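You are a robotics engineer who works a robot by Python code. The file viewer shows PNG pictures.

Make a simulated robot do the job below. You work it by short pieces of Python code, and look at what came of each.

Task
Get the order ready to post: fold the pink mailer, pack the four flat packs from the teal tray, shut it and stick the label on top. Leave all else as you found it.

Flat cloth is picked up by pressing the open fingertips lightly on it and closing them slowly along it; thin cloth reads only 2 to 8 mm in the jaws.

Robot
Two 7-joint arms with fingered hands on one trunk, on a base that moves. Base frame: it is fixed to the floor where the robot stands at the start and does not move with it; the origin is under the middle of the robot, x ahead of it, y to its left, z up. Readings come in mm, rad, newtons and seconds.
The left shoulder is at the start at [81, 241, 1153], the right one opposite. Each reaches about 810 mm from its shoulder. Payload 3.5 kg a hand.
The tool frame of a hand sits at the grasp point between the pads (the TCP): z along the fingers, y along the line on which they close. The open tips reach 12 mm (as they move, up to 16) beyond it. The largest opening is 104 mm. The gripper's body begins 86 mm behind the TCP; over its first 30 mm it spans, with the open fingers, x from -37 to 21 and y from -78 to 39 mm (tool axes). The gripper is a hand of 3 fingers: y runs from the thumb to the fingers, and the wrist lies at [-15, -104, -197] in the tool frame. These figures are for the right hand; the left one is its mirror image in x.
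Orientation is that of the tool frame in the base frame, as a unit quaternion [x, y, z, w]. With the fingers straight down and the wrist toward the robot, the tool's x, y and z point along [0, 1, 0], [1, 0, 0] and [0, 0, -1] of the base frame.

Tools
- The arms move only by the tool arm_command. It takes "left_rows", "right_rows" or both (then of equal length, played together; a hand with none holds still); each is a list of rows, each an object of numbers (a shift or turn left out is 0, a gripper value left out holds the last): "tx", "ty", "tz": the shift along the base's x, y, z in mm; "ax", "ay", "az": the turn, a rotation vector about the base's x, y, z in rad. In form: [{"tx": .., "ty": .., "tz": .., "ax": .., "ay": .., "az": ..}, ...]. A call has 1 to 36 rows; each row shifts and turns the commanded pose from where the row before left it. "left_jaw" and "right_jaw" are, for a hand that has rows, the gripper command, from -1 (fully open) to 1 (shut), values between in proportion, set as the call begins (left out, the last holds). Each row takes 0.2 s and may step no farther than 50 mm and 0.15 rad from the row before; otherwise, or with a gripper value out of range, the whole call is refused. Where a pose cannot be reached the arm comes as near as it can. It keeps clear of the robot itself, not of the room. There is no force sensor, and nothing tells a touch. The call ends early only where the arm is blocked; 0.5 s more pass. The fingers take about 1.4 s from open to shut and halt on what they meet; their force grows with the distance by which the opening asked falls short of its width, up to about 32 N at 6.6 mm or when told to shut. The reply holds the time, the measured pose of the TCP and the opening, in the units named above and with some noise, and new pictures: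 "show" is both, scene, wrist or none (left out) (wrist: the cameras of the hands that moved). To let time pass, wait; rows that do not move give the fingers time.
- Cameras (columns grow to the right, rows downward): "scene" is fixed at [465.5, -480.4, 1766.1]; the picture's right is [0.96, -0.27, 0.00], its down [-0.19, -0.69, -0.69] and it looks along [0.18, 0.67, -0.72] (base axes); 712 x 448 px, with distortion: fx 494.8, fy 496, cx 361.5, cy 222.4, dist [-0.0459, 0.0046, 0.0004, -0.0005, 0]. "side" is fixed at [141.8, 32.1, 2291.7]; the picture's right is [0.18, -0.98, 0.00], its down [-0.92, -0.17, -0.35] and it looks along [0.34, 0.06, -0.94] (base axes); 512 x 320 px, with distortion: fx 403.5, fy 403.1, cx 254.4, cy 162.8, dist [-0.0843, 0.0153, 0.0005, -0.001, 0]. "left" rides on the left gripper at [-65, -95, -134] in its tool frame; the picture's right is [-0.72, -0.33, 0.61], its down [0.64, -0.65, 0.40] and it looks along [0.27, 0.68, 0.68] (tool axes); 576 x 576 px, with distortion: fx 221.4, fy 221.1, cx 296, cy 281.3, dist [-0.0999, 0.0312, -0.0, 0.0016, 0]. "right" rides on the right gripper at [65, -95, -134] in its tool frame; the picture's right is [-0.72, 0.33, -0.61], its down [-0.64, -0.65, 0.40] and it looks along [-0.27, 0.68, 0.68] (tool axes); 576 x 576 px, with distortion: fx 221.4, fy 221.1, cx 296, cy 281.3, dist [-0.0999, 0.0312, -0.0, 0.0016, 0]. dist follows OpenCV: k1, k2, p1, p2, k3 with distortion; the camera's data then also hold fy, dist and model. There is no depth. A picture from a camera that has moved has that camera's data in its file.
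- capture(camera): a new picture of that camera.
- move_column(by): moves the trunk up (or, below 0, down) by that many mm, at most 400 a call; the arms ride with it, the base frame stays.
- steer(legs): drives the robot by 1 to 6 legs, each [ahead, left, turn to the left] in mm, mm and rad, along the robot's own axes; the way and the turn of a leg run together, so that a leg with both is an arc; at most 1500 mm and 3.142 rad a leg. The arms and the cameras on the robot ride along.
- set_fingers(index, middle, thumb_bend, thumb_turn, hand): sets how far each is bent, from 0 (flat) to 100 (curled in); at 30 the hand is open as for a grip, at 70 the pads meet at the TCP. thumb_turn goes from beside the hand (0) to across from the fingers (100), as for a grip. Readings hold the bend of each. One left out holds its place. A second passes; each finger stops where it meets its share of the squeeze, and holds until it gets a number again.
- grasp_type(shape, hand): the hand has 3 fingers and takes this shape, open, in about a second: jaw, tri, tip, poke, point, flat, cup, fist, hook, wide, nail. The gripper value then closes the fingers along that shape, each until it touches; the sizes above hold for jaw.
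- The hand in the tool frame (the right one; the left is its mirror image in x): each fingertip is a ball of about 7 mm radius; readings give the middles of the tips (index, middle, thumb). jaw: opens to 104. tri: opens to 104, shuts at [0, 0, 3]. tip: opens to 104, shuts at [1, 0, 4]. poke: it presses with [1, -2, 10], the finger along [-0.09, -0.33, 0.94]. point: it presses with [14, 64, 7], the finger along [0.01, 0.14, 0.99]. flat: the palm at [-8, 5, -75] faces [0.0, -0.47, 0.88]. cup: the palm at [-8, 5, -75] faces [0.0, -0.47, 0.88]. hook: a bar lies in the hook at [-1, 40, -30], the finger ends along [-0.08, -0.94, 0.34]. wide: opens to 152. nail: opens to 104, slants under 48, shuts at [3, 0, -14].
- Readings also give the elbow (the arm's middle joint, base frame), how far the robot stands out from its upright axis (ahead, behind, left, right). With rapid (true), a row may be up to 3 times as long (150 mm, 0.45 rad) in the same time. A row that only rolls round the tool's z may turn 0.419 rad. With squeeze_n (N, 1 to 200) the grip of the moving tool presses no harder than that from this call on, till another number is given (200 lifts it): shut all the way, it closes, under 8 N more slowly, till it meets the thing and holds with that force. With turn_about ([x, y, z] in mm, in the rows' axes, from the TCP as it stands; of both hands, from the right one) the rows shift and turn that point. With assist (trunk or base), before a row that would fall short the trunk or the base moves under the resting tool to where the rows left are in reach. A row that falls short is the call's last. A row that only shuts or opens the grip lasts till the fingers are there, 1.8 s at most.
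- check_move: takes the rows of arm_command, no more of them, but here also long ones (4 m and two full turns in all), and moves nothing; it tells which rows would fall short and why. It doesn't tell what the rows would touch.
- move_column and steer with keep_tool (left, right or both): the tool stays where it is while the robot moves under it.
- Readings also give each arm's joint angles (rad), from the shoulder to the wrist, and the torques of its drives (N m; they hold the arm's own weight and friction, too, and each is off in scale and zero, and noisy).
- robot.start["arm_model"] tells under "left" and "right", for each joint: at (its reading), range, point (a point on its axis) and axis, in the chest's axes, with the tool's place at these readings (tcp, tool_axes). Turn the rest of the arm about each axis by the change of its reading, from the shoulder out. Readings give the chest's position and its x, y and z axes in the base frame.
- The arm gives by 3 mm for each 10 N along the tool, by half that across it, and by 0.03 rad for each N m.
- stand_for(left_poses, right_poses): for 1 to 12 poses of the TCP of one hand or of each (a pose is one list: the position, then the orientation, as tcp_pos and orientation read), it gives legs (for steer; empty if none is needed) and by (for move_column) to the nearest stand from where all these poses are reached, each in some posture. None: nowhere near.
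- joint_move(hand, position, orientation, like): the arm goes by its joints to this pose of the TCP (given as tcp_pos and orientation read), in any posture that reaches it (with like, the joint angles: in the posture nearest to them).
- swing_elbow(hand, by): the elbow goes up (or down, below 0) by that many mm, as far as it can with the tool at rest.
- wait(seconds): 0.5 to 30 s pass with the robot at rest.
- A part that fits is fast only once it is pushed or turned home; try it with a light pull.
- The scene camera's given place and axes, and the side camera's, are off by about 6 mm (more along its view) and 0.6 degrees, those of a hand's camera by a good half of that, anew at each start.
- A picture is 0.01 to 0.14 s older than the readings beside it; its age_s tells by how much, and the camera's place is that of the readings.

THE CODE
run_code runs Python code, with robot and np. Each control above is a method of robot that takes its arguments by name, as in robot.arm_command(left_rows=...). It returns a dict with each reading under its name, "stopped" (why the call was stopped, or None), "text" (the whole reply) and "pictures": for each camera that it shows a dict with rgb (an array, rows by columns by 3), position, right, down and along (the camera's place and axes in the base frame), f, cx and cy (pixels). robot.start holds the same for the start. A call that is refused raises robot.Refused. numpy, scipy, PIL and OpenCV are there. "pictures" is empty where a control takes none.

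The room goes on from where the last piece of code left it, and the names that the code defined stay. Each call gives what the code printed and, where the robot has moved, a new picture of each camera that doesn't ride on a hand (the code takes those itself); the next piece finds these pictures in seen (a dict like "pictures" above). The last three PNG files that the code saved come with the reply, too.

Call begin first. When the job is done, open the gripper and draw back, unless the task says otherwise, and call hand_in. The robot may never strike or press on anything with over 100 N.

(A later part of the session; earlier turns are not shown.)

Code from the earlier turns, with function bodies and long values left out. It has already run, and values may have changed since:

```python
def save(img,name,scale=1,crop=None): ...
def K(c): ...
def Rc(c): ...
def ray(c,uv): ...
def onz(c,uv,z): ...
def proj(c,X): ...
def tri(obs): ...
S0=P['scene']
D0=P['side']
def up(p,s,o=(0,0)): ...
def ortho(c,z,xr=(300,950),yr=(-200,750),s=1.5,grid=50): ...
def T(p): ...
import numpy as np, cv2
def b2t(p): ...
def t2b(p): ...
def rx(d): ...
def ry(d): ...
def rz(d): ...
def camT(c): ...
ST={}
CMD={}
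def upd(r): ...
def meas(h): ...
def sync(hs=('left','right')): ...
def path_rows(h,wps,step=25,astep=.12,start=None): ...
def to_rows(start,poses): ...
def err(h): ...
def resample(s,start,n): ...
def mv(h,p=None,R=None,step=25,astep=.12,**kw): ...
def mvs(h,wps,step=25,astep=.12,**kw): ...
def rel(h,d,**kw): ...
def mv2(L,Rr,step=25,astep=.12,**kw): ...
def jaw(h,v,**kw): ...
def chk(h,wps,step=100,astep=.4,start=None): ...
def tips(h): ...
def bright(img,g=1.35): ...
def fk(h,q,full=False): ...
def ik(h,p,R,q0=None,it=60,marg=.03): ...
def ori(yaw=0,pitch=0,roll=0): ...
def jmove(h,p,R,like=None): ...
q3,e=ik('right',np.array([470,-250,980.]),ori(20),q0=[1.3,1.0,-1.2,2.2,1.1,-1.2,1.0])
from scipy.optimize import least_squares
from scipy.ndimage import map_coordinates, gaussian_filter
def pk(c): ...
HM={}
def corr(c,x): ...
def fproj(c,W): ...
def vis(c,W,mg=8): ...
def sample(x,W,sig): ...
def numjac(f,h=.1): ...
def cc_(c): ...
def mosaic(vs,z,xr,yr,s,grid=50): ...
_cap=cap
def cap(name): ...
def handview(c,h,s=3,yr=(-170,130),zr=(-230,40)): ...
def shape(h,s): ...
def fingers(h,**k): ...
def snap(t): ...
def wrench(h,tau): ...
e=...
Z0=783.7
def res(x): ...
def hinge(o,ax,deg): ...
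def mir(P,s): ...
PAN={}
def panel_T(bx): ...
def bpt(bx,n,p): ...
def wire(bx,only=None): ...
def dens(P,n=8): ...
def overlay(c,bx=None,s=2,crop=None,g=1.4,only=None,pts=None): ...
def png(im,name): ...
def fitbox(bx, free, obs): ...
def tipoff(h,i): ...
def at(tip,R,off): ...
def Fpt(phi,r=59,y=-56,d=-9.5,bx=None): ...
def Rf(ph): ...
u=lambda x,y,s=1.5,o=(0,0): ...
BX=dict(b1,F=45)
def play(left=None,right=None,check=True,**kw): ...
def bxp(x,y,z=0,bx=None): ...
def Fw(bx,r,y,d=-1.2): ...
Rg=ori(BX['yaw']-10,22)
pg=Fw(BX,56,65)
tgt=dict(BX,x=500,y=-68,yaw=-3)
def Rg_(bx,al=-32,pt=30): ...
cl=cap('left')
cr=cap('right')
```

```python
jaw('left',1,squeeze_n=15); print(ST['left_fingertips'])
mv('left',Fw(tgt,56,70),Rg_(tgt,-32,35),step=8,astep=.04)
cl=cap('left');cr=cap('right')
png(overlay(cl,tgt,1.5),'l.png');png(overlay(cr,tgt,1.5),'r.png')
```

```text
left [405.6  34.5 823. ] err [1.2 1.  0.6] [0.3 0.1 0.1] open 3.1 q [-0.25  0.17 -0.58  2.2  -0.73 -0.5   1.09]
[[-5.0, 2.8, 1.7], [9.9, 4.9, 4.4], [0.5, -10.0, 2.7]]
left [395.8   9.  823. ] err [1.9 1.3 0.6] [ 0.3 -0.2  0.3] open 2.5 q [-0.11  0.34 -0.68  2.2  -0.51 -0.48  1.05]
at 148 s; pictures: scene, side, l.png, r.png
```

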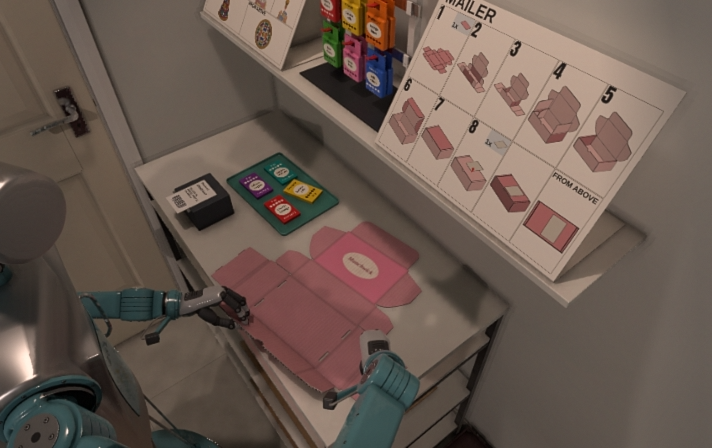

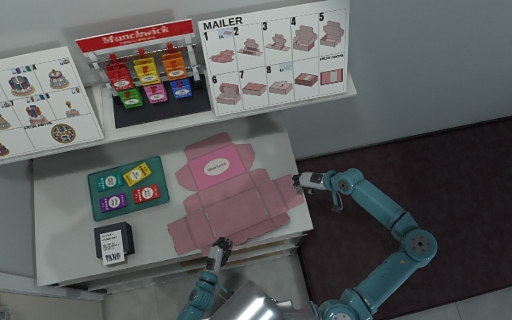

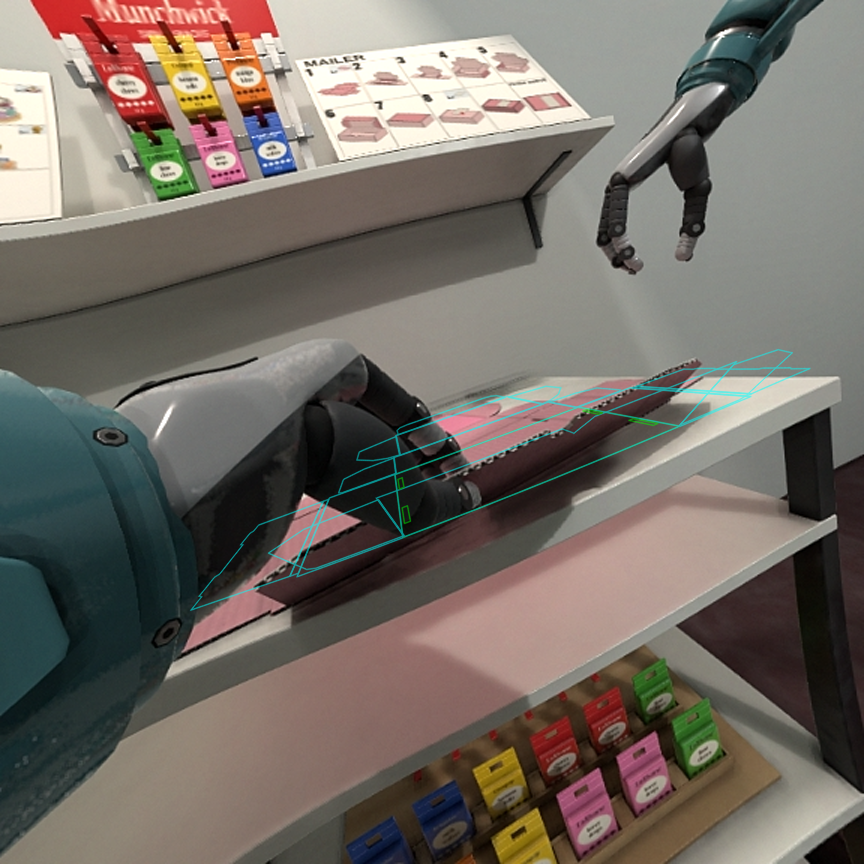

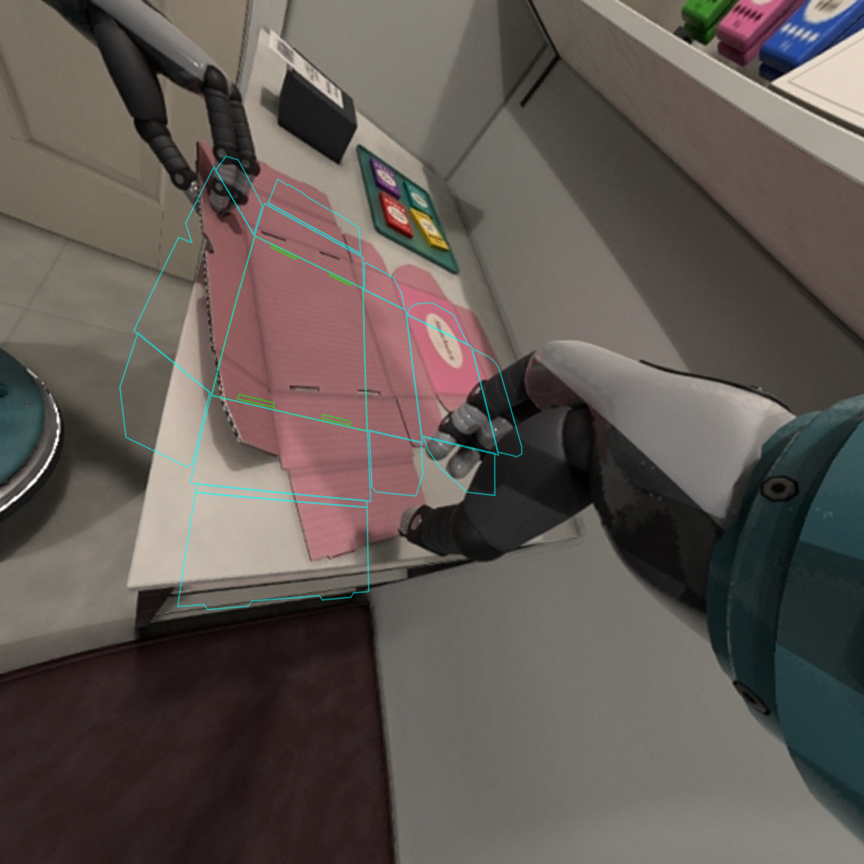

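```python
open('fit.py','w').write(r'''
from scipy.ndimage import distance_transform_edt as edt
def capsules(h):
    P_,Rt,pts,axs=fk(h,ST[h+'_joint angles'],True); p,R=meas(h); m=np.array([1 if h=='right' else -1,1,1.])
    t=lambda v:p+R@(np.array(v,float)*m)
    tp=tips(h)
    C=[(pts[1],pts[3],62),(pts[3],pts[5],55),(pts[5],t((-12,-55,-135)),46),(t((-8,-50,-120)),t((-5,30,-85)),28),(t((20,-80,-150)),t((70,-105,-145)),26),(t((0,-35,-100)),t((0,-42,-58)),21)]
    ft=np.array(ST[h+'_fingertips'])*m
    for i in(0,1):
        k=np.array([(5,-11)[i],33,-85.]); d=ft[i]-k; L=np.linalg.norm(d); n=np.array([0,d[2],-d[1]])/L*-1
        mid=k+d*.58+n*np.sqrt(max(0,102**2-L**2))*.42
        C+=[(t(k),t(mid),14),(t(mid),tp[i],13)]
    k=np.array([0,-42,-58.]); C+=[(t(k),t((k+ft[2])/2+(0,-7,4)),16),(t((k+ft[2])/2+(0,-7,4)),tp[2],13)]
    return C
_cap0=_cap
FIX=globals().get('FIX',{'scene':np.zeros(6),'side':np.zeros(6)})
def cap(name):
    c=_cap0(name); c2=cc_(c) if name in('left','right') else corr(c,FIX[name]); c2['raw']=c
    c2['occ']={h:capsules(h) for h in('left','right')}
    return c2
def occmask(c):
    Hh,Ww=c['rgb'].shape[:2]; m=np.zeros((Hh,Ww),np.uint8)
    if c['name'] in HM: m[HM[c['name']]==0]=1
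    for h,Cs in c.get('occ',{}).items():
        for a,b,r in (Cs[6:] if h==c['name'] else Cs):
            X=a+(b-a)*np.linspace(0,1,14)[:,None]; Cc=(X-c['position'])@Rc(c).T; uv=fproj(c,X)
            for q,w in zip(Cc,uv):
                d=np.linalg.norm(q)
                if q[2]>20 and q[2]/d>.35: cv2.circle(m,(int(w[0]),int(w[1])),int(c['f']*r/q[2]/np.sqrt(q[2]/d)**.5)+2,1,-1)
    if c['name']=='scene': m[:,:190]=1
    return m
def prep(c):
    if 'sdf' in c: return
    p=gaussian_filter(pk(c),.6); a=c['rgb'].astype(float)
    bg={'left':.01,'right':.025,'scene':.055,'side':-.02}[c['name']]; fg={'left':.2,'right':.2,'scene':.24,'side':.13}[c['name']]
    p2=cv2.resize(p,None,fx=2,fy=2,interpolation=cv2.INTER_LINEAR); m=p2>(bg+fg)/2
    c['sdf']=((edt(~m)-edt(m))/2-np.where(m,-.25,.25)).astype(float); c['om']=occmask(c)
def silpts(c,bx,only=None):
    Tm=panel_T(bx); Hh,Ww=c['rgb'].shape[:2]; m=np.zeros((Hh*2,Ww*2),np.uint8); L=[]
    for n,v in PAN.items():
        Pf=np.array(v[3],float); Q=np.roll(Pf,-1,0)
        D=np.concatenate([a+(b-a)*np.linspace(0,1,max(1,int(np.linalg.norm(b-a)/5)),endpoint=False)[:,None] for a,b in zip(Pf,Q)])
        for dz in (0,-2.):
            D3=np.c_[D,np.full(len(D),dz)]; X=D3@Tm[n][:3,:3].T+Tm[n][:3,3]; Cc=(X-c['position'])@Rc(c).T
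            ok=(Cc[:,2]>5)&(np.hypot(Cc[:,0],Cc[:,1])<2.2*Cc[:,2]); uv=fproj(c,X)
            if ok.sum()>2: cv2.fillPoly(m,[(((uv[ok]+.5)*2-.5)*16).astype(np.int32)],1,cv2.LINE_8,4)
            if dz==0 and (only is None or n in only): L.append((n,D3,uv,ok))
    m=cv2.morphologyEx(m,cv2.MORPH_CLOSE,np.ones((7,7),np.uint8)); d=cv2.distanceTransform(m,cv2.DIST_L2,3); out=[]
    for n,D3,uv,ok in L:
        ok=ok&(uv>4).all(1)&(uv[:,0]<Ww-5)&(uv[:,1]<Hh-5); i=np.clip(uv,0,(Ww-1,Hh-1))
        j=(i*2+.5).astype(int); ok&=(d[j[:,1],j[:,0]]<3.5)&(c['om'][i[:,1].astype(int),i[:,0].astype(int)]==0)
        if ok.any(): out.append((n,D3[ok]))
    return out
def autofit(bx,free,cams,obs=(),only=None,scales=(8,4,2,1,1),verbose=True):
    b=dict(bx)
    for c in cams: prep(c)
    x=np.array([b.get(k,Z0 if k=='z' else 0) for k in free],float); x0=x.copy()
    for sc in scales:
        b.update(zip(free,x)); S=[silpts(c,b,only) for c in cams]
        def f(x):
            bb=dict(b); bb.update(zip(free,x)); Tm=panel_T(bb); r=[(x-x0)*.02]
            for c,s in zip(cams,S):
                if not s: continue
                uv=fproj(c,np.concatenate([D@Tm[n][:3,:3].T+Tm[n][:3,3] for n,D in s]))
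                r.append(map_coordinates(c['sdf'],[uv[:,1]*2+.5,uv[:,0]*2+.5],order=1,mode='nearest'))
            for c,uv,n,p in obs: r+= [fproj(c,bpt(bb,n,p)[None])[0]-uv]*8
            return np.concatenate(r)
        o=least_squares(f,x,jac=numjac(f,.2),loss='cauchy',f_scale=sc,max_nfev=12); x=o.x
    b.update(zip(free,[round(float(v),1) for v in x]))
    sd=np.sqrt(np.diag(np.linalg.inv(o.jac.T@o.jac+1e-6*np.eye(len(x)))))*2
    if verbose: print(' '.join('%s=%.1f(%.1f)'%(k,b[k],s) for k,s in zip(free,sd)),'| n',len(o.fun),'inl %.2f'%np.mean(np.abs(o.fun)<1.5))
    return b
def look(names=('left','right','scene','side')): return [cap(n) for n in names]
def show(cams,bx,s=1.4,name='a.png',**k):
    ims=[overlay(c,bx,s,**k) for c in cams if c['name'] in('left','right')]
    png(np.hstack(ims),name)
''')
exec(open('fit.py').read())
# calibrate the fixed cameras on the first pictures of the flat blank
B0=dict(x=507.5,y=-24.3,yaw=.65)
for nm,c0 in(('scene',S0),('side',D0)):
    c=camT(c0); c['name']=nm; prep(c); x=np.zeros(6)
    for sc in(6,3,1,1):
        s=silpts(corr(c,x),B0); Tm=panel_T(B0); X=np.concatenate([D@Tm[n][:3,:3].T+Tm[n][:3,3] for n,D in s])
        def f(x):
            uv=fproj(corr(c,x),X); return np.r_[map_coordinates(c['sdf'],[uv[:,1]*2+.5,uv[:,0]*2+.5],order=1),x*[.15,.15,.1,.4,.4,.4]]
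        o=least_squares(f,x,jac=numjac(f,.3),loss='cauchy',f_scale=sc); x=o.x
    FIX[nm]=x; print(nm,x,np.mean(np.abs(o.fun)<1))
cs=look()
BX=autofit(dict(BX,x=515,y=-38,yaw=11),['x','y','yaw','F'],cs)
show(cs,BX); png(np.hstack([overlay(cs[2],BX,3,(190,200,450,440)),overlay(cs[3],BX,4,(140,110,330,290))]),'b.png')
```

```text
scene [-2.1 -2.9 -3.2  2.4  0.8  0.3] 0.8295165394402035
side [  0.7 -14.2   2.3   0.5  -0.7  -0.1] 0.729064039408867
x=514.4(0.4) y=-35.9(0.4) yaw=11.6(0.1) F=43.0(0.8) | n 962 inl 0.94
at 148 s; pictures: a.png, b.png
```

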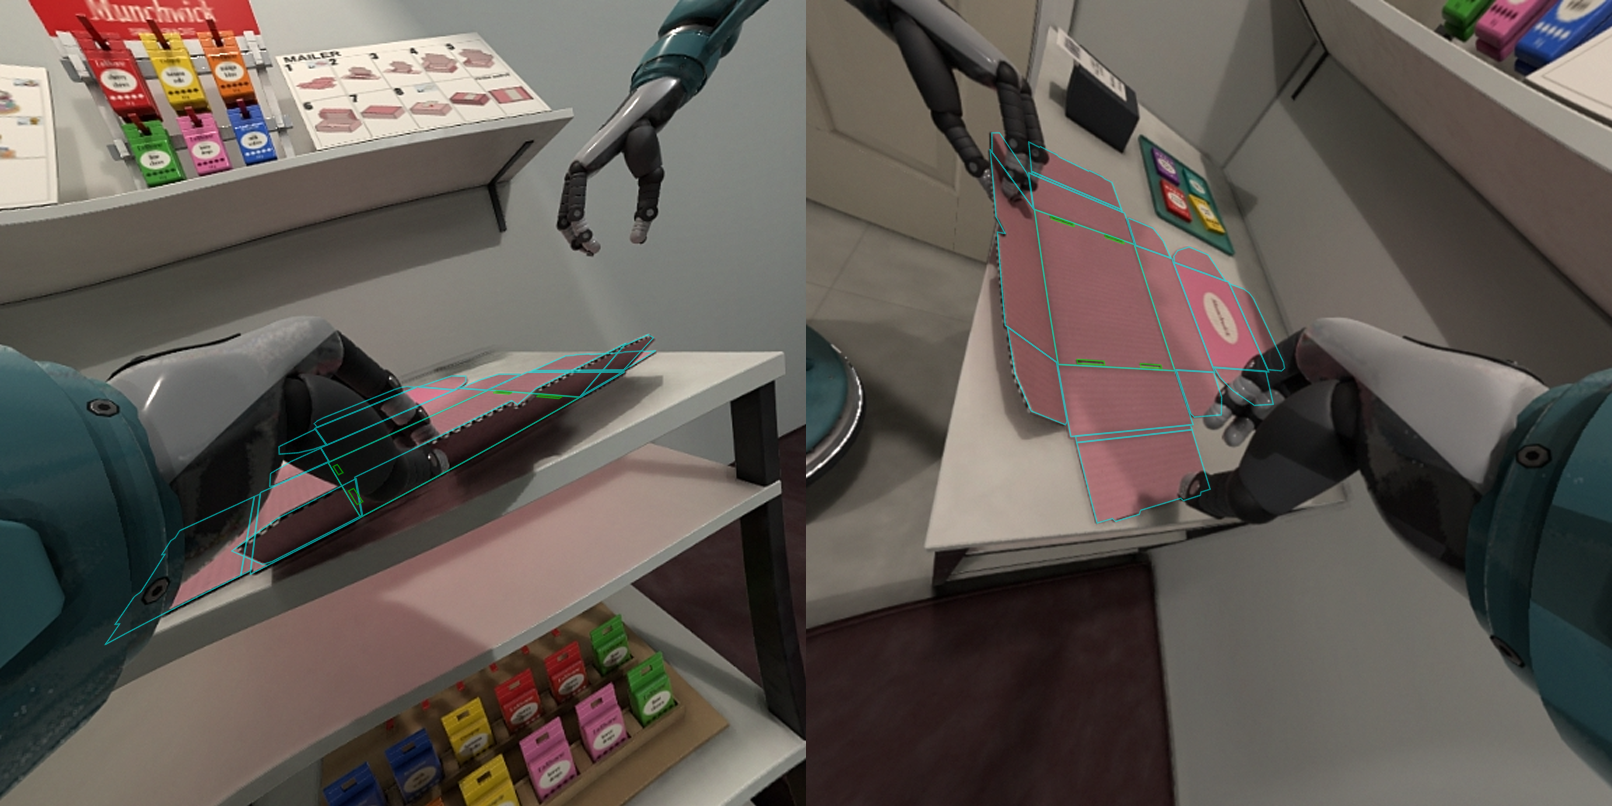

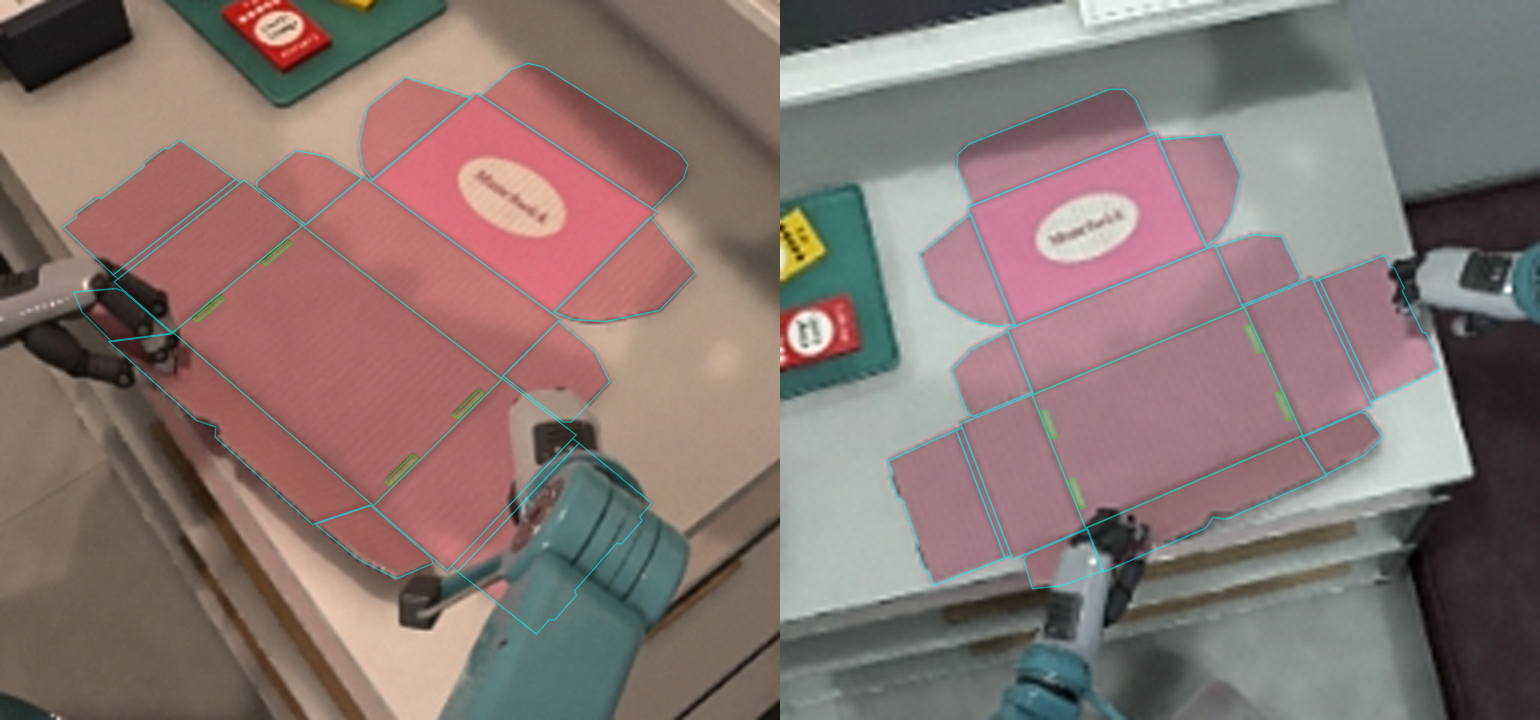

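```python
def Rr_(bx,al=32,pt=35): return ori(bx['yaw'],pt)@ry(al)
mvs('right',[(Fw(BX,95,-95)+(15,-30,30),Rr_(BX)),(Fw(BX,90,-90),None)],jaw=.35)
mv('right',Fw(BX,56,-80),step=10)
jaw('right',1,squeeze_n=8)
# keep each pinch on its own point of the wall
def keep(h,b0,b1,panel='F'):
    M=panel_T(b1)[panel]@np.linalg.inv(panel_T(b0)[panel]); p,R=CMD[h]; return (M[:3,:3]@p+M[:3,3],M[:3,:3]@R)
tgt=dict(BX,x=500,y=-66,yaw=-2)
mv2([keep('left',BX,tgt)],[keep('right',BX,tgt)],step=6,astep=.03)
cs=look(); BX=autofit(tgt,['x','y','yaw','F'],cs)
```

```text
right [ 400.2 -151.1  844.1] err [ 1.1  0.3 -0.1] [ 0.  -0.   0.6] open 33.5 q [ 1.24  1.23 -2.09  2.26  1.91  0.72 -0.48]
right [ 422.7 -136.1  820.8] err [ 1.2  0.6 -0.2] [ 0.  -0.   0.6] open 33.5 q [ 1.25  1.11 -2.1   2.15  1.94  0.76 -0.45]
right [ 423.3 -135.7  822.5] err [1.8 1.  1.5] [ 0.1 -0.1  0.4] open 0.0 q [ 1.25  1.11 -2.1   2.15  1.94  0.76 -0.46]
left [392.8   5.8 820.9] err [-0.3  1.1 -1.5] [ 0.  -0.2  0.5] open 1.8 q [ 0.11  0.58 -0.8   2.17 -0.23 -0.38  1.04]
right [ 386.3 -140.8  821.8] err [0.3 1.3 0.8] [ 0.1 -0.3  0.2] open 0.0 q [ 1.07  1.07 -2.1   2.3   2.07  1.16 -0.7 ]
x=498.9(0.4) y=-69.0(0.5) yaw=-3.6(0.1) F=31.4(1.9) | n 890 inl 0.93
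at 156 s; pictures: scene, side
```

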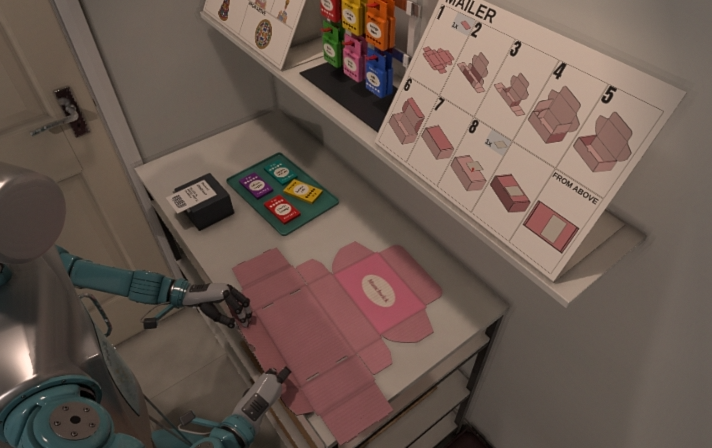

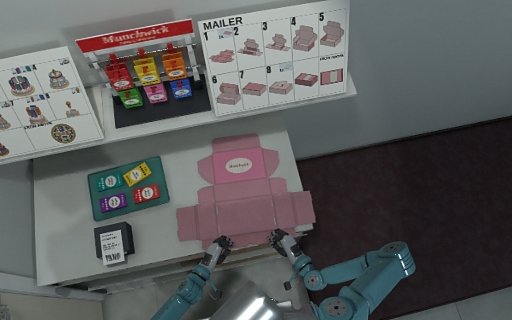

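```python
jaw('right',.35,squeeze_n=200)
mvs('right',[(CMD['right'][0]+(-12,-22,22),None),((420,-240,900),ori(30,20))])
QR=[1.27,1.1,-1.07,1.78,1.6,-1.11,-0.4]
q3,e=ik('right',np.array([520,-300,920.]),ori(55,10),q0=QR); print(q3,e)
jmove('right',(520,-300,920),ori(55,10),q3)
cs=look(); BX=autofit(dict(BX,F=40),['x','y','yaw','F'],cs); show(cs,BX)
```

```text
right [ 386.1 -140.6  821.1] err [0.1 1.5 0.1] [-0.  -0.3  0.3] open 34.1 q [ 1.07  1.07 -2.1   2.3   2.07  1.15 -0.7 ]
Traceback (most recent call last):
  File "code32", line 3, in <module>
    mvs('right',[(CMD['right'][0]+(-12,-22,22),None),((420,-240,900),ori(30,20))])
    ~~~^^^^^^^^^^^^^^^^^^^^^^^^^^^^^^^^^^^^^^^^^^^^^^^^^^^^^^^^^^^^^^^^^^^^^^^^^^^
  File "code25", line 13, in play
    if 'short' in t: raise RuntimeError('PRECHECK (n=%d): '%len(idx)+' | '.join(l for l in t.split('\n') if 'short' in l))
                     ^^^^^^^^^^^^^^^^^^^^^^^^^^^^^^^^^^^^^^^^^^^^^^^^^^^^^^^^^^^^^^^^^^^^^^^^^^^^^^^^^^^^^^^^^^^^^^^^^^^^^
RuntimeError: PRECHECK (n=8): right hand would fall short: row 7, 8 (row 7: joint 3, 4, 5 at its end (1 is at the shoulder); short by 8.0 mm and 0.052 rad; another posture of the arm reaches the last pose; with assist the robot looks for a place from which the rows are in reach)
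at 157 s; pictures: scene, side
```

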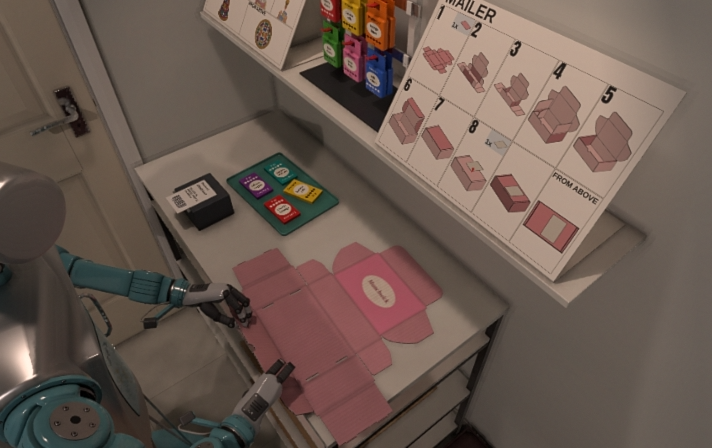

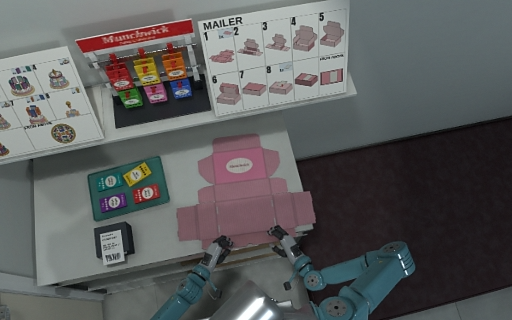

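```python
mvs('right',[(CMD['right'][0]+(-12,-22,22),None),((390,-200,870),None),((470,-260,900),None)])
QR=[1.27,1.1,-1.07,1.78,1.6,-1.11,-0.4]
q3,e=ik('right',np.array([520,-300,920.]),ori(55,10),q0=QR); print(q3,e)
q=np.array(ST['right_joint angles']); print([fk('right',q+(q3-q)*t)[0] for t in np.linspace(0,1,6)])
jmove('right',(520,-300,920),ori(55,10),q3)
cs=look(); BX=autofit(dict(BX,F=40),['x','y','yaw','F'],cs); show(cs,BX)
```

```text
right [ 469.  -259.1  900.4] err [-1.   0.9  0.4] [-0.  -0.1  0.4] open 34.2 q [ 1.34  1.49 -1.9   2.24  2.09  0.55 -0.41]
[ 1.1  1.2 -1.   1.7  1.9 -0.9 -0.7] 8.059224793539272e-06
[array([ 470.9, -259.2,  900.8]), array([ 487.6, -243.1,  900.1]), array([ 501.3, -240.3,  900.6]), array([ 512.4, -250.1,  903.7]), array([ 519.4, -270.9,  910.3]), array([ 520., -300.,  920.])]
right err [-0.2 -0.6 -0.3] [0.1 0.3 0. ] [1.08, 1.229, -0.93, 1.744, 1.838, -0.92, -0.663]
x=496.8(0.3) y=-70.2(0.3) yaw=-4.1(0.1) F=41.1(0.6) | n 1044 inl 0.91
at 162 s; pictures: scene, side, a.png
```

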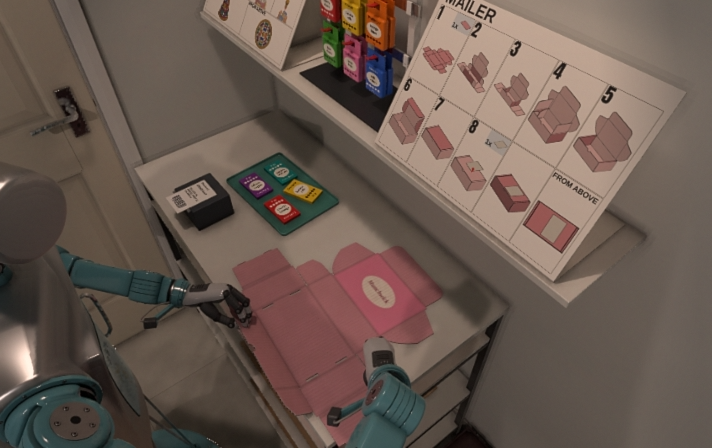

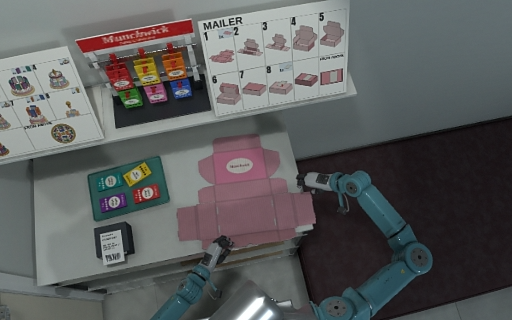

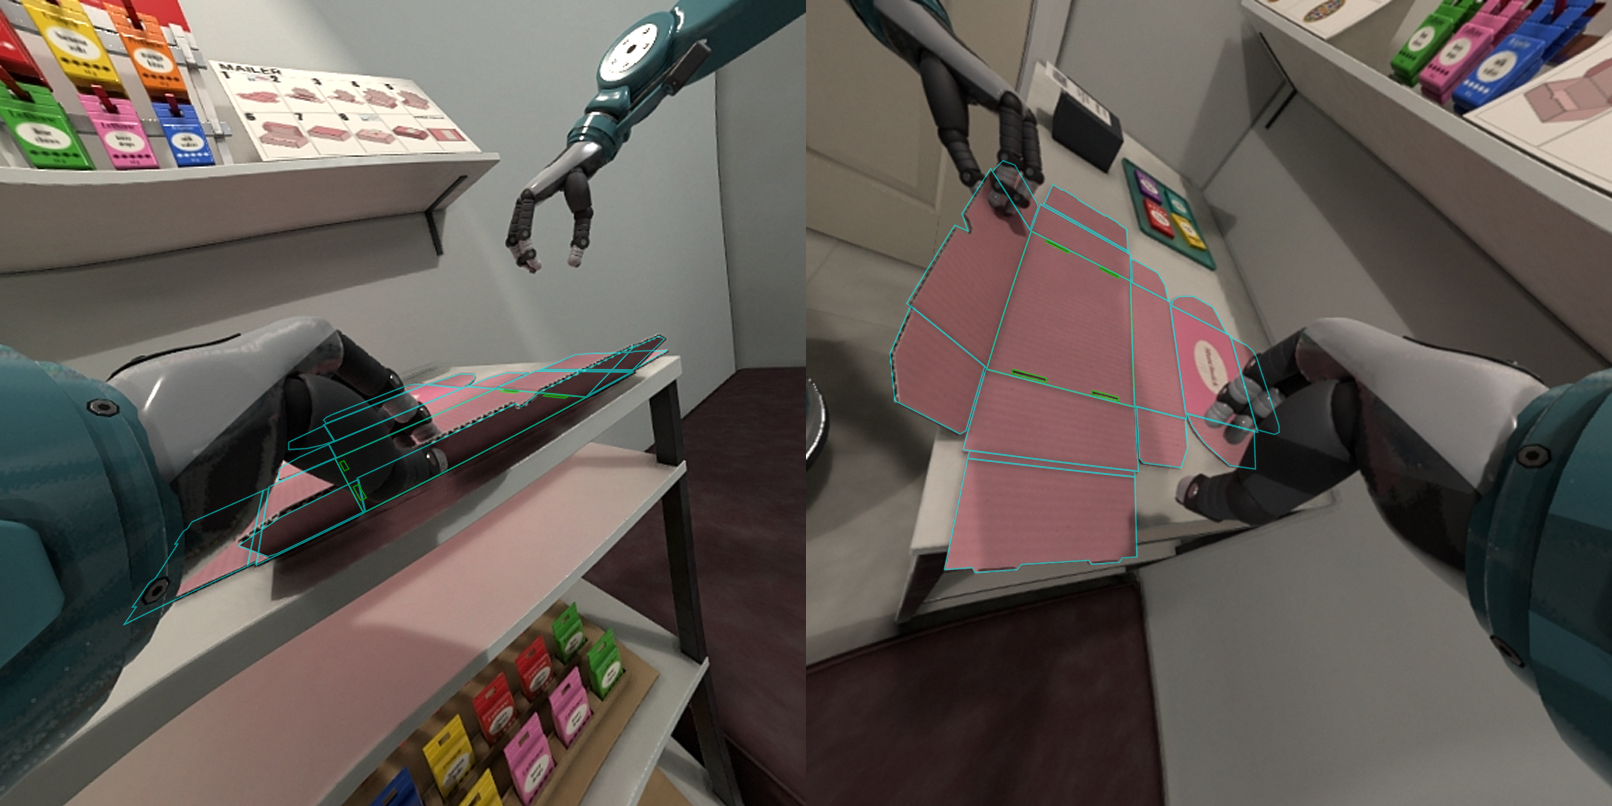

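```python
st=CMD['left']
def arcF(ph):
    M=panel_T(dict(BX,F=ph))['F']@np.linalg.inv(panel_T(BX)['F']); return (M[:3,:3]@st[0]+M[:3,3],st[1])
mvs('left',[arcF(p) for p in (35,29,23,17)],step=4)
shape('right','point')
cs=look()
def tilted(bx,t):
    # box tipped about its front crease by t degrees (back up)
    b=dict(bx); c=bpt(bx,'base',(-69.5,0,-2)); b['pitch']=-t; b['z']=Z0; d=c-bpt(b,'base',(-69.5,0,-2)); b['x']+=d[0];b['y']+=d[1];b['z']+=d[2]; return b
BT=autofit(dict(tilted(BX,12),F=30,B=-4),['x','y','z','yaw','pitch','F','B','lid'],cs); show(cs,BT)
print(bpt(BT,'dR',[(162,-138),(198,-163),(247,-163)]))
```

```text
left [382.1   6.8 810.8] err [1.3 1.2 7.8] [-0.4 -1.5  0.2] open 1.8 q [ 0.04  0.56 -0.77  2.14 -0.29 -0.3   1.03]
x=494.4(0.3) y=-70.9(0.3) z=782.6(0.5) yaw=-4.6(0.1) pitch=-0.7(0.5) F=28.5(1.0) B=-1.1(1.3) lid=0.7(1.3) | n 1047 inl 0.94
[[ 644.8 -221.4  783.1]
 [ 678.7 -249.3  783.3]
 [ 727.5 -253.2  783.5]]
at 166 s; pictures: scene, side, a.png
```

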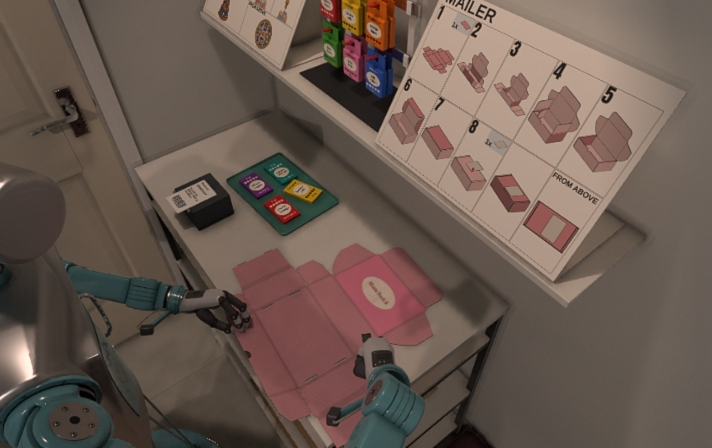

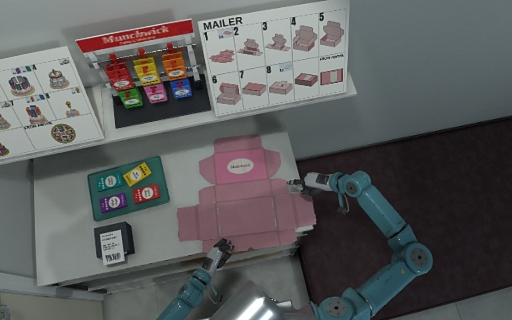

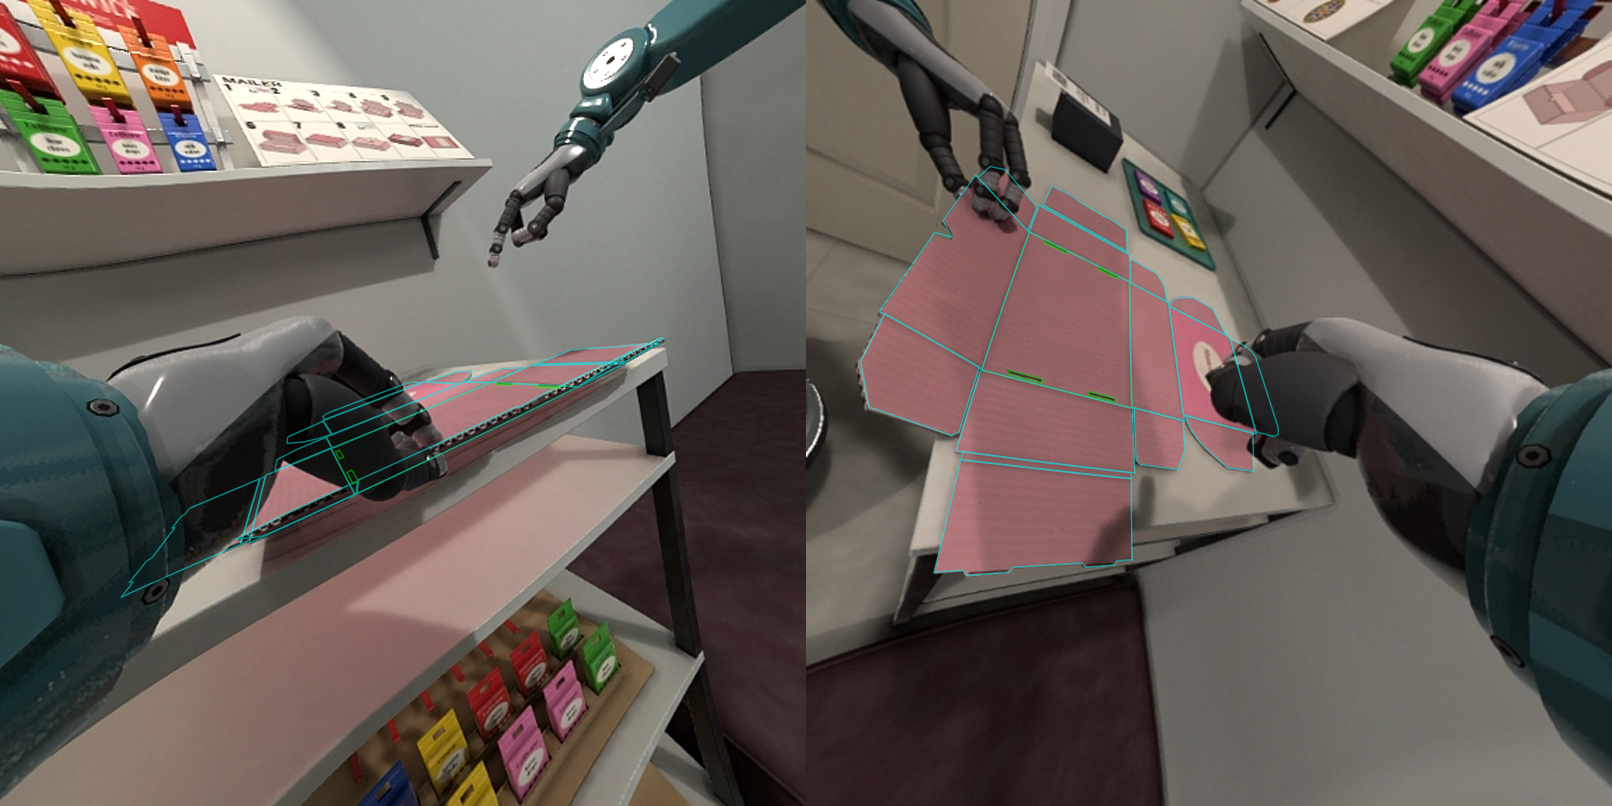

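```python
upd(robot.wait(seconds=.5)); t0=np.array(ST['left_joint torques']); print(meas('left')[0],t0,tips('left'),ST['left_elbow'],ST['chest position'])
for i in range(4):
    rel('left',(0,0,3),verbose=False); print(CMD['left'][0],meas('left')[0],err('left'),wrench('left',np.array(ST['left_joint torques'])-t0),np.array(ST['left_joint torques']))
print(fk('left',ST['left_joint angles'],True)[2])
```

```text
[382.8   7.5 807.7] [-1.4  3.6 -0.5  0.6  0.5 -0.9  0.1] [[382.5   0.2 811. ]
 [397.1  10.5 804.8]
 [376.    7.2 799.1]] [-85.7, 381.0, 885.1] [56.3, 24.1, 1155.6]
[380.7   5.6 806. ] [382.5   8.1 809.6] (array([1.8, 2.5, 3.6]), array([-0.2, -1.2, -0. ])) [-1.9  2.9  4.6] [-0.8  3.4  0.2  2.5  0.3 -0.4  0.1]
[380.7   5.6 809. ] [381.9   5.4 812.8] (array([ 1.2, -0.1,  3.8]), array([-0.2, -0.9,  0. ])) [-0.1  3.6  4.8] [ 0.8  4.2  0.5  2.4  0.2 -0.6  0.1]
[380.7   5.6 812. ] [383.6   7.7 814.6] (array([2.9, 2.1, 2.6]), array([-0.2, -0.8, -0.1])) [1.1 2.6 6.7] [ 1.7  3.3  1.   3.3  0.2 -0.1  0.1]
[380.7   5.6 815. ] [382.1   7.1 815.4] (array([1.4, 1.5, 0.4]), array([-0.2, -0.5, -0.1])) [0.9 3.1 8. ] [2.  3.2 1.2 3.8 0.2 0.2 0.1]
[[  80.6  174.6 1152.2]
 [  80.3  241.6 1152.2]
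 [  71.2  290.9 1076.8]
 [  68.9  388.9  887.6]
 [ 130.8  321.3  868.2]
 [ 244.6  170.9  884.9]
 [ 284.5  134.8  873.7]]
at 168 s; pictures: scene, side
```

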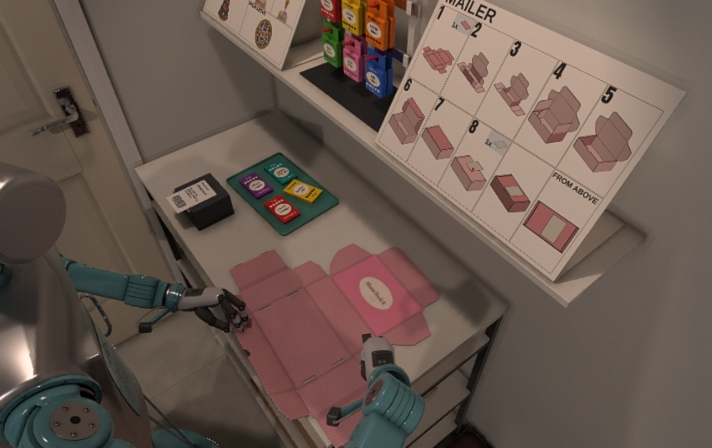

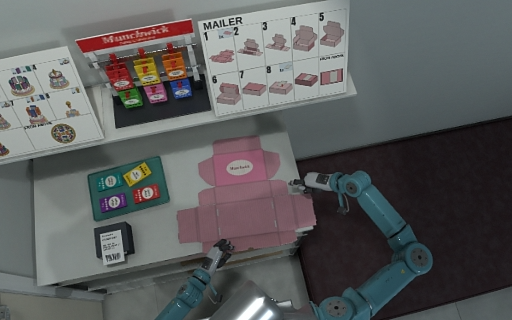

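```python
cs=look()
BT=autofit(dict(tilted(BX,4),F=30,B=-2),['x','y','z','yaw','pitch','roll','F','B','lid'],cs); show(cs,BT)
print(bpt(BT,'dR',[(162,-138),(198,-163),(247,-163)]))
```

```text
x=489.1(0.3) y=-69.2(0.3) z=781.8(0.4) yaw=-4.0(0.1) pitch=-0.8(0.4) roll=0.1(0.1) F=35.7(0.9) B=-1.3(1.2) lid=1.0(1.3) | n 1043 inl 0.95
[[ 641.1 -218.2  782.1]
 [ 675.2 -245.6  782.4]
 [ 724.1 -249.   782.8]]
at 168 s; pictures: a.png
```

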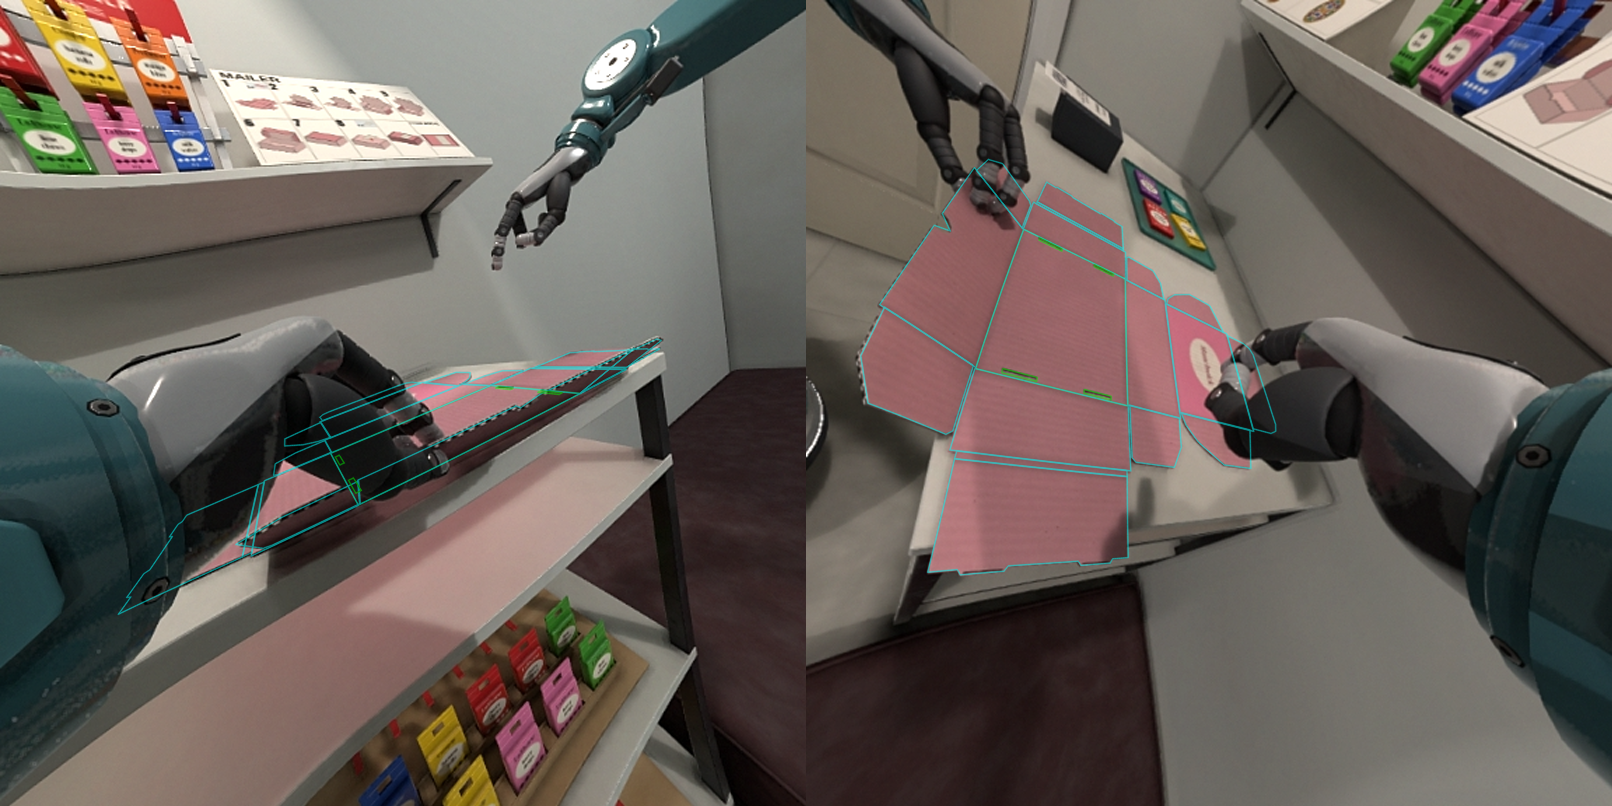

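```python
BX=dict(x=489.1,y=-69.2,yaw=-4.0,F=36)
jaw('left',.8,squeeze_n=200); print(ST['left_fingertips'])
Rl=CMD['left'][1]
offm=(tipoff('left',0)+tipoff('left',1))/2
print(tips('left'), Fw(BX,52,65,7))
t0=np.array(ST['left_joint torques'])
for ph in (30,22,14,8):
    mvs('left',[at(Fw(dict(BX,F=ph),54,65,7),Rl,offm)],step=4,verbose=False); print(ph,err('left'),wrench('left',np.array(ST['left_joint torques'])-t0))
cs=look()
BT=autofit(dict(tilted(BX,8),F=22,B=-4),['x','y','z','yaw','pitch','roll','F','B','lid'],cs); show(cs,BT)
print(bpt(BT,'dR',[(162,-138),(198,-163),(247,-163)]))
```

```text
left [380.7   6.3 814.4] err [-0.1  0.7 -0.6] [ 0.1 -0.2 -0.1] open 10.5 q [ 0.06  0.58 -0.79  2.17 -0.26 -0.35  1.03]
[[-6.9, 11.8, 3.9], [10.8, 13.0, 3.4], [-0.5, -13.6, 3.1]]
[[387.4  -4.1 821.5]
 [397.7   8.8 814.9]
 [370.7   7.1 804.6]] [386.4   3.1 819.9]
30 (array([ 1. , -0. , -0.2]), array([ 0.1, -0.2, -0.1])) [-1.5 -0.7 -0.8]
22 (array([ 1.2,  0.6, -0.8]), array([ 0.1, -0.4, -0. ])) [-2.3 -0.4 -2.8]
14 (array([ 0.4, -0.3,  2.4]), array([-0. , -0.5,  0. ])) [-3.4  0.5 -4.8]
8 (array([1.8, 0.6, 4.3]), array([-0.1, -0.8,  0.1])) [-3.7 -1.6 -7.5]
x=483.7(0.3) y=-68.9(0.3) z=793.9(0.5) yaw=-3.4(0.1) pitch=-8.0(0.5) roll=0.1(0.1) F=19.0(1.7) B=-1.7(1.5) lid=1.0(1.7) | n 1059 inl 0.93
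[[ 636.  -216.2  813.9]
 [ 670.2 -243.3  818.4]
 [ 718.7 -246.1  824.6]]
at 174 s; pictures: scene, side, a.png
```

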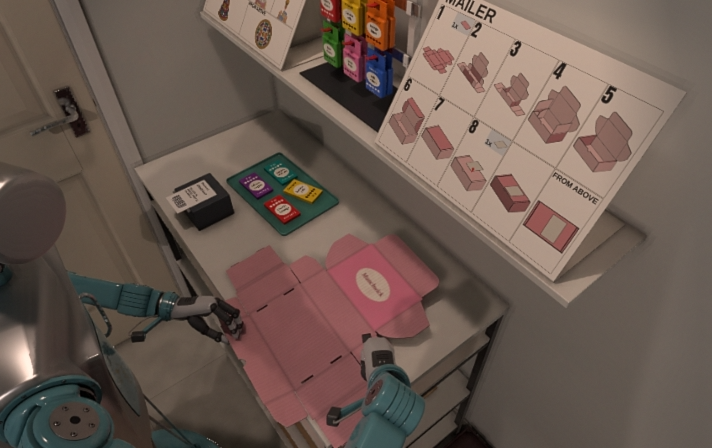

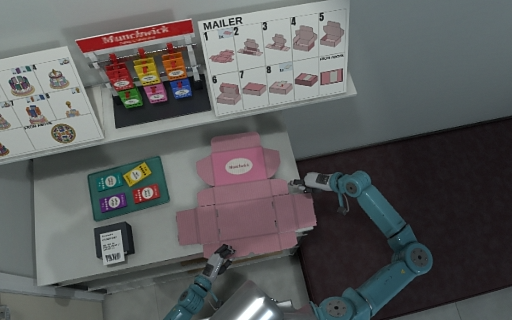

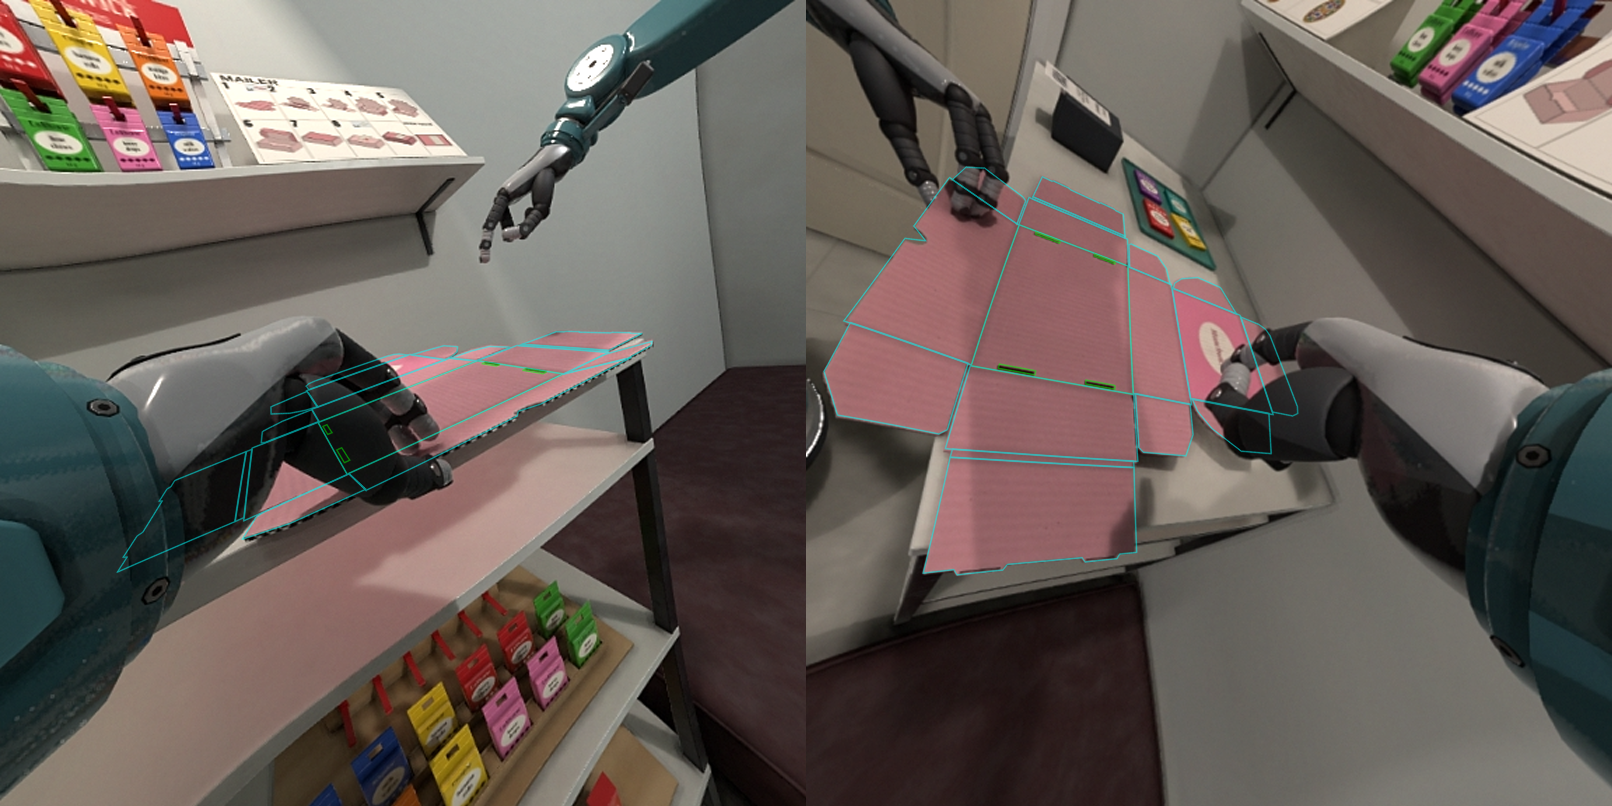

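```python
offp=tipoff('right',0); print(offp)
BX=dict(x=484.3,y=-68.9,yaw=-3.4,F=40)
Rp=ori(45,22)
p_in=bxp(222,-138,0); p_in[2]=791.5; d=np.array([np.cos(np.radians(45)),np.sin(np.radians(45)),0])
p_out=p_in-d*62
print(p_in,p_out)
mvs('right',[at(p_out+(0,-10,50),Rp,offp),at(p_out,Rp,offp)],step=15)
mvs('right',[at(p_in,Rp,offp)],step=6)
print(tips('right'))
cs=look()
BT=autofit(BT,['x','y','z','yaw','pitch','roll','F','B','lid','dR'],cs); show(cs,BT)
```

```text
[12.8 63.2  0.5]
[ 697.7 -219.8  791.5] [ 653.9 -263.7  791.5]
right [ 621.8 -315.   766.4] err [ 0.4 -0.7 -1.9] [-0.1 -0.1 -0.1] open 96.0 q [ 0.87  0.8  -0.81  1.03  2.07 -0.72 -1.31]
right [ 665.6 -270.8  768.8] err [ 0.4 -0.3  0.5] [ 0.  -0.1 -0. ] open 96.0 q [ 1.    0.61 -0.84  0.83  1.99 -0.73 -1.3 ]
[[ 698.1 -220.2  792.1]
 [ 652.9 -297.2  819.9]
 [ 666.1 -245.2  804.1]]
x=483.3(0.2) y=-69.6(0.5) z=785.3(0.6) yaw=-3.3(0.1) pitch=-0.3(0.6) roll=0.1(0.1) F=14.2(2.0) B=-0.7(1.0) lid=-0.1(0.7) dR=-1.0(3.0) | n 934 inl 0.94
at 180 s; pictures: scene, side, a.png
```

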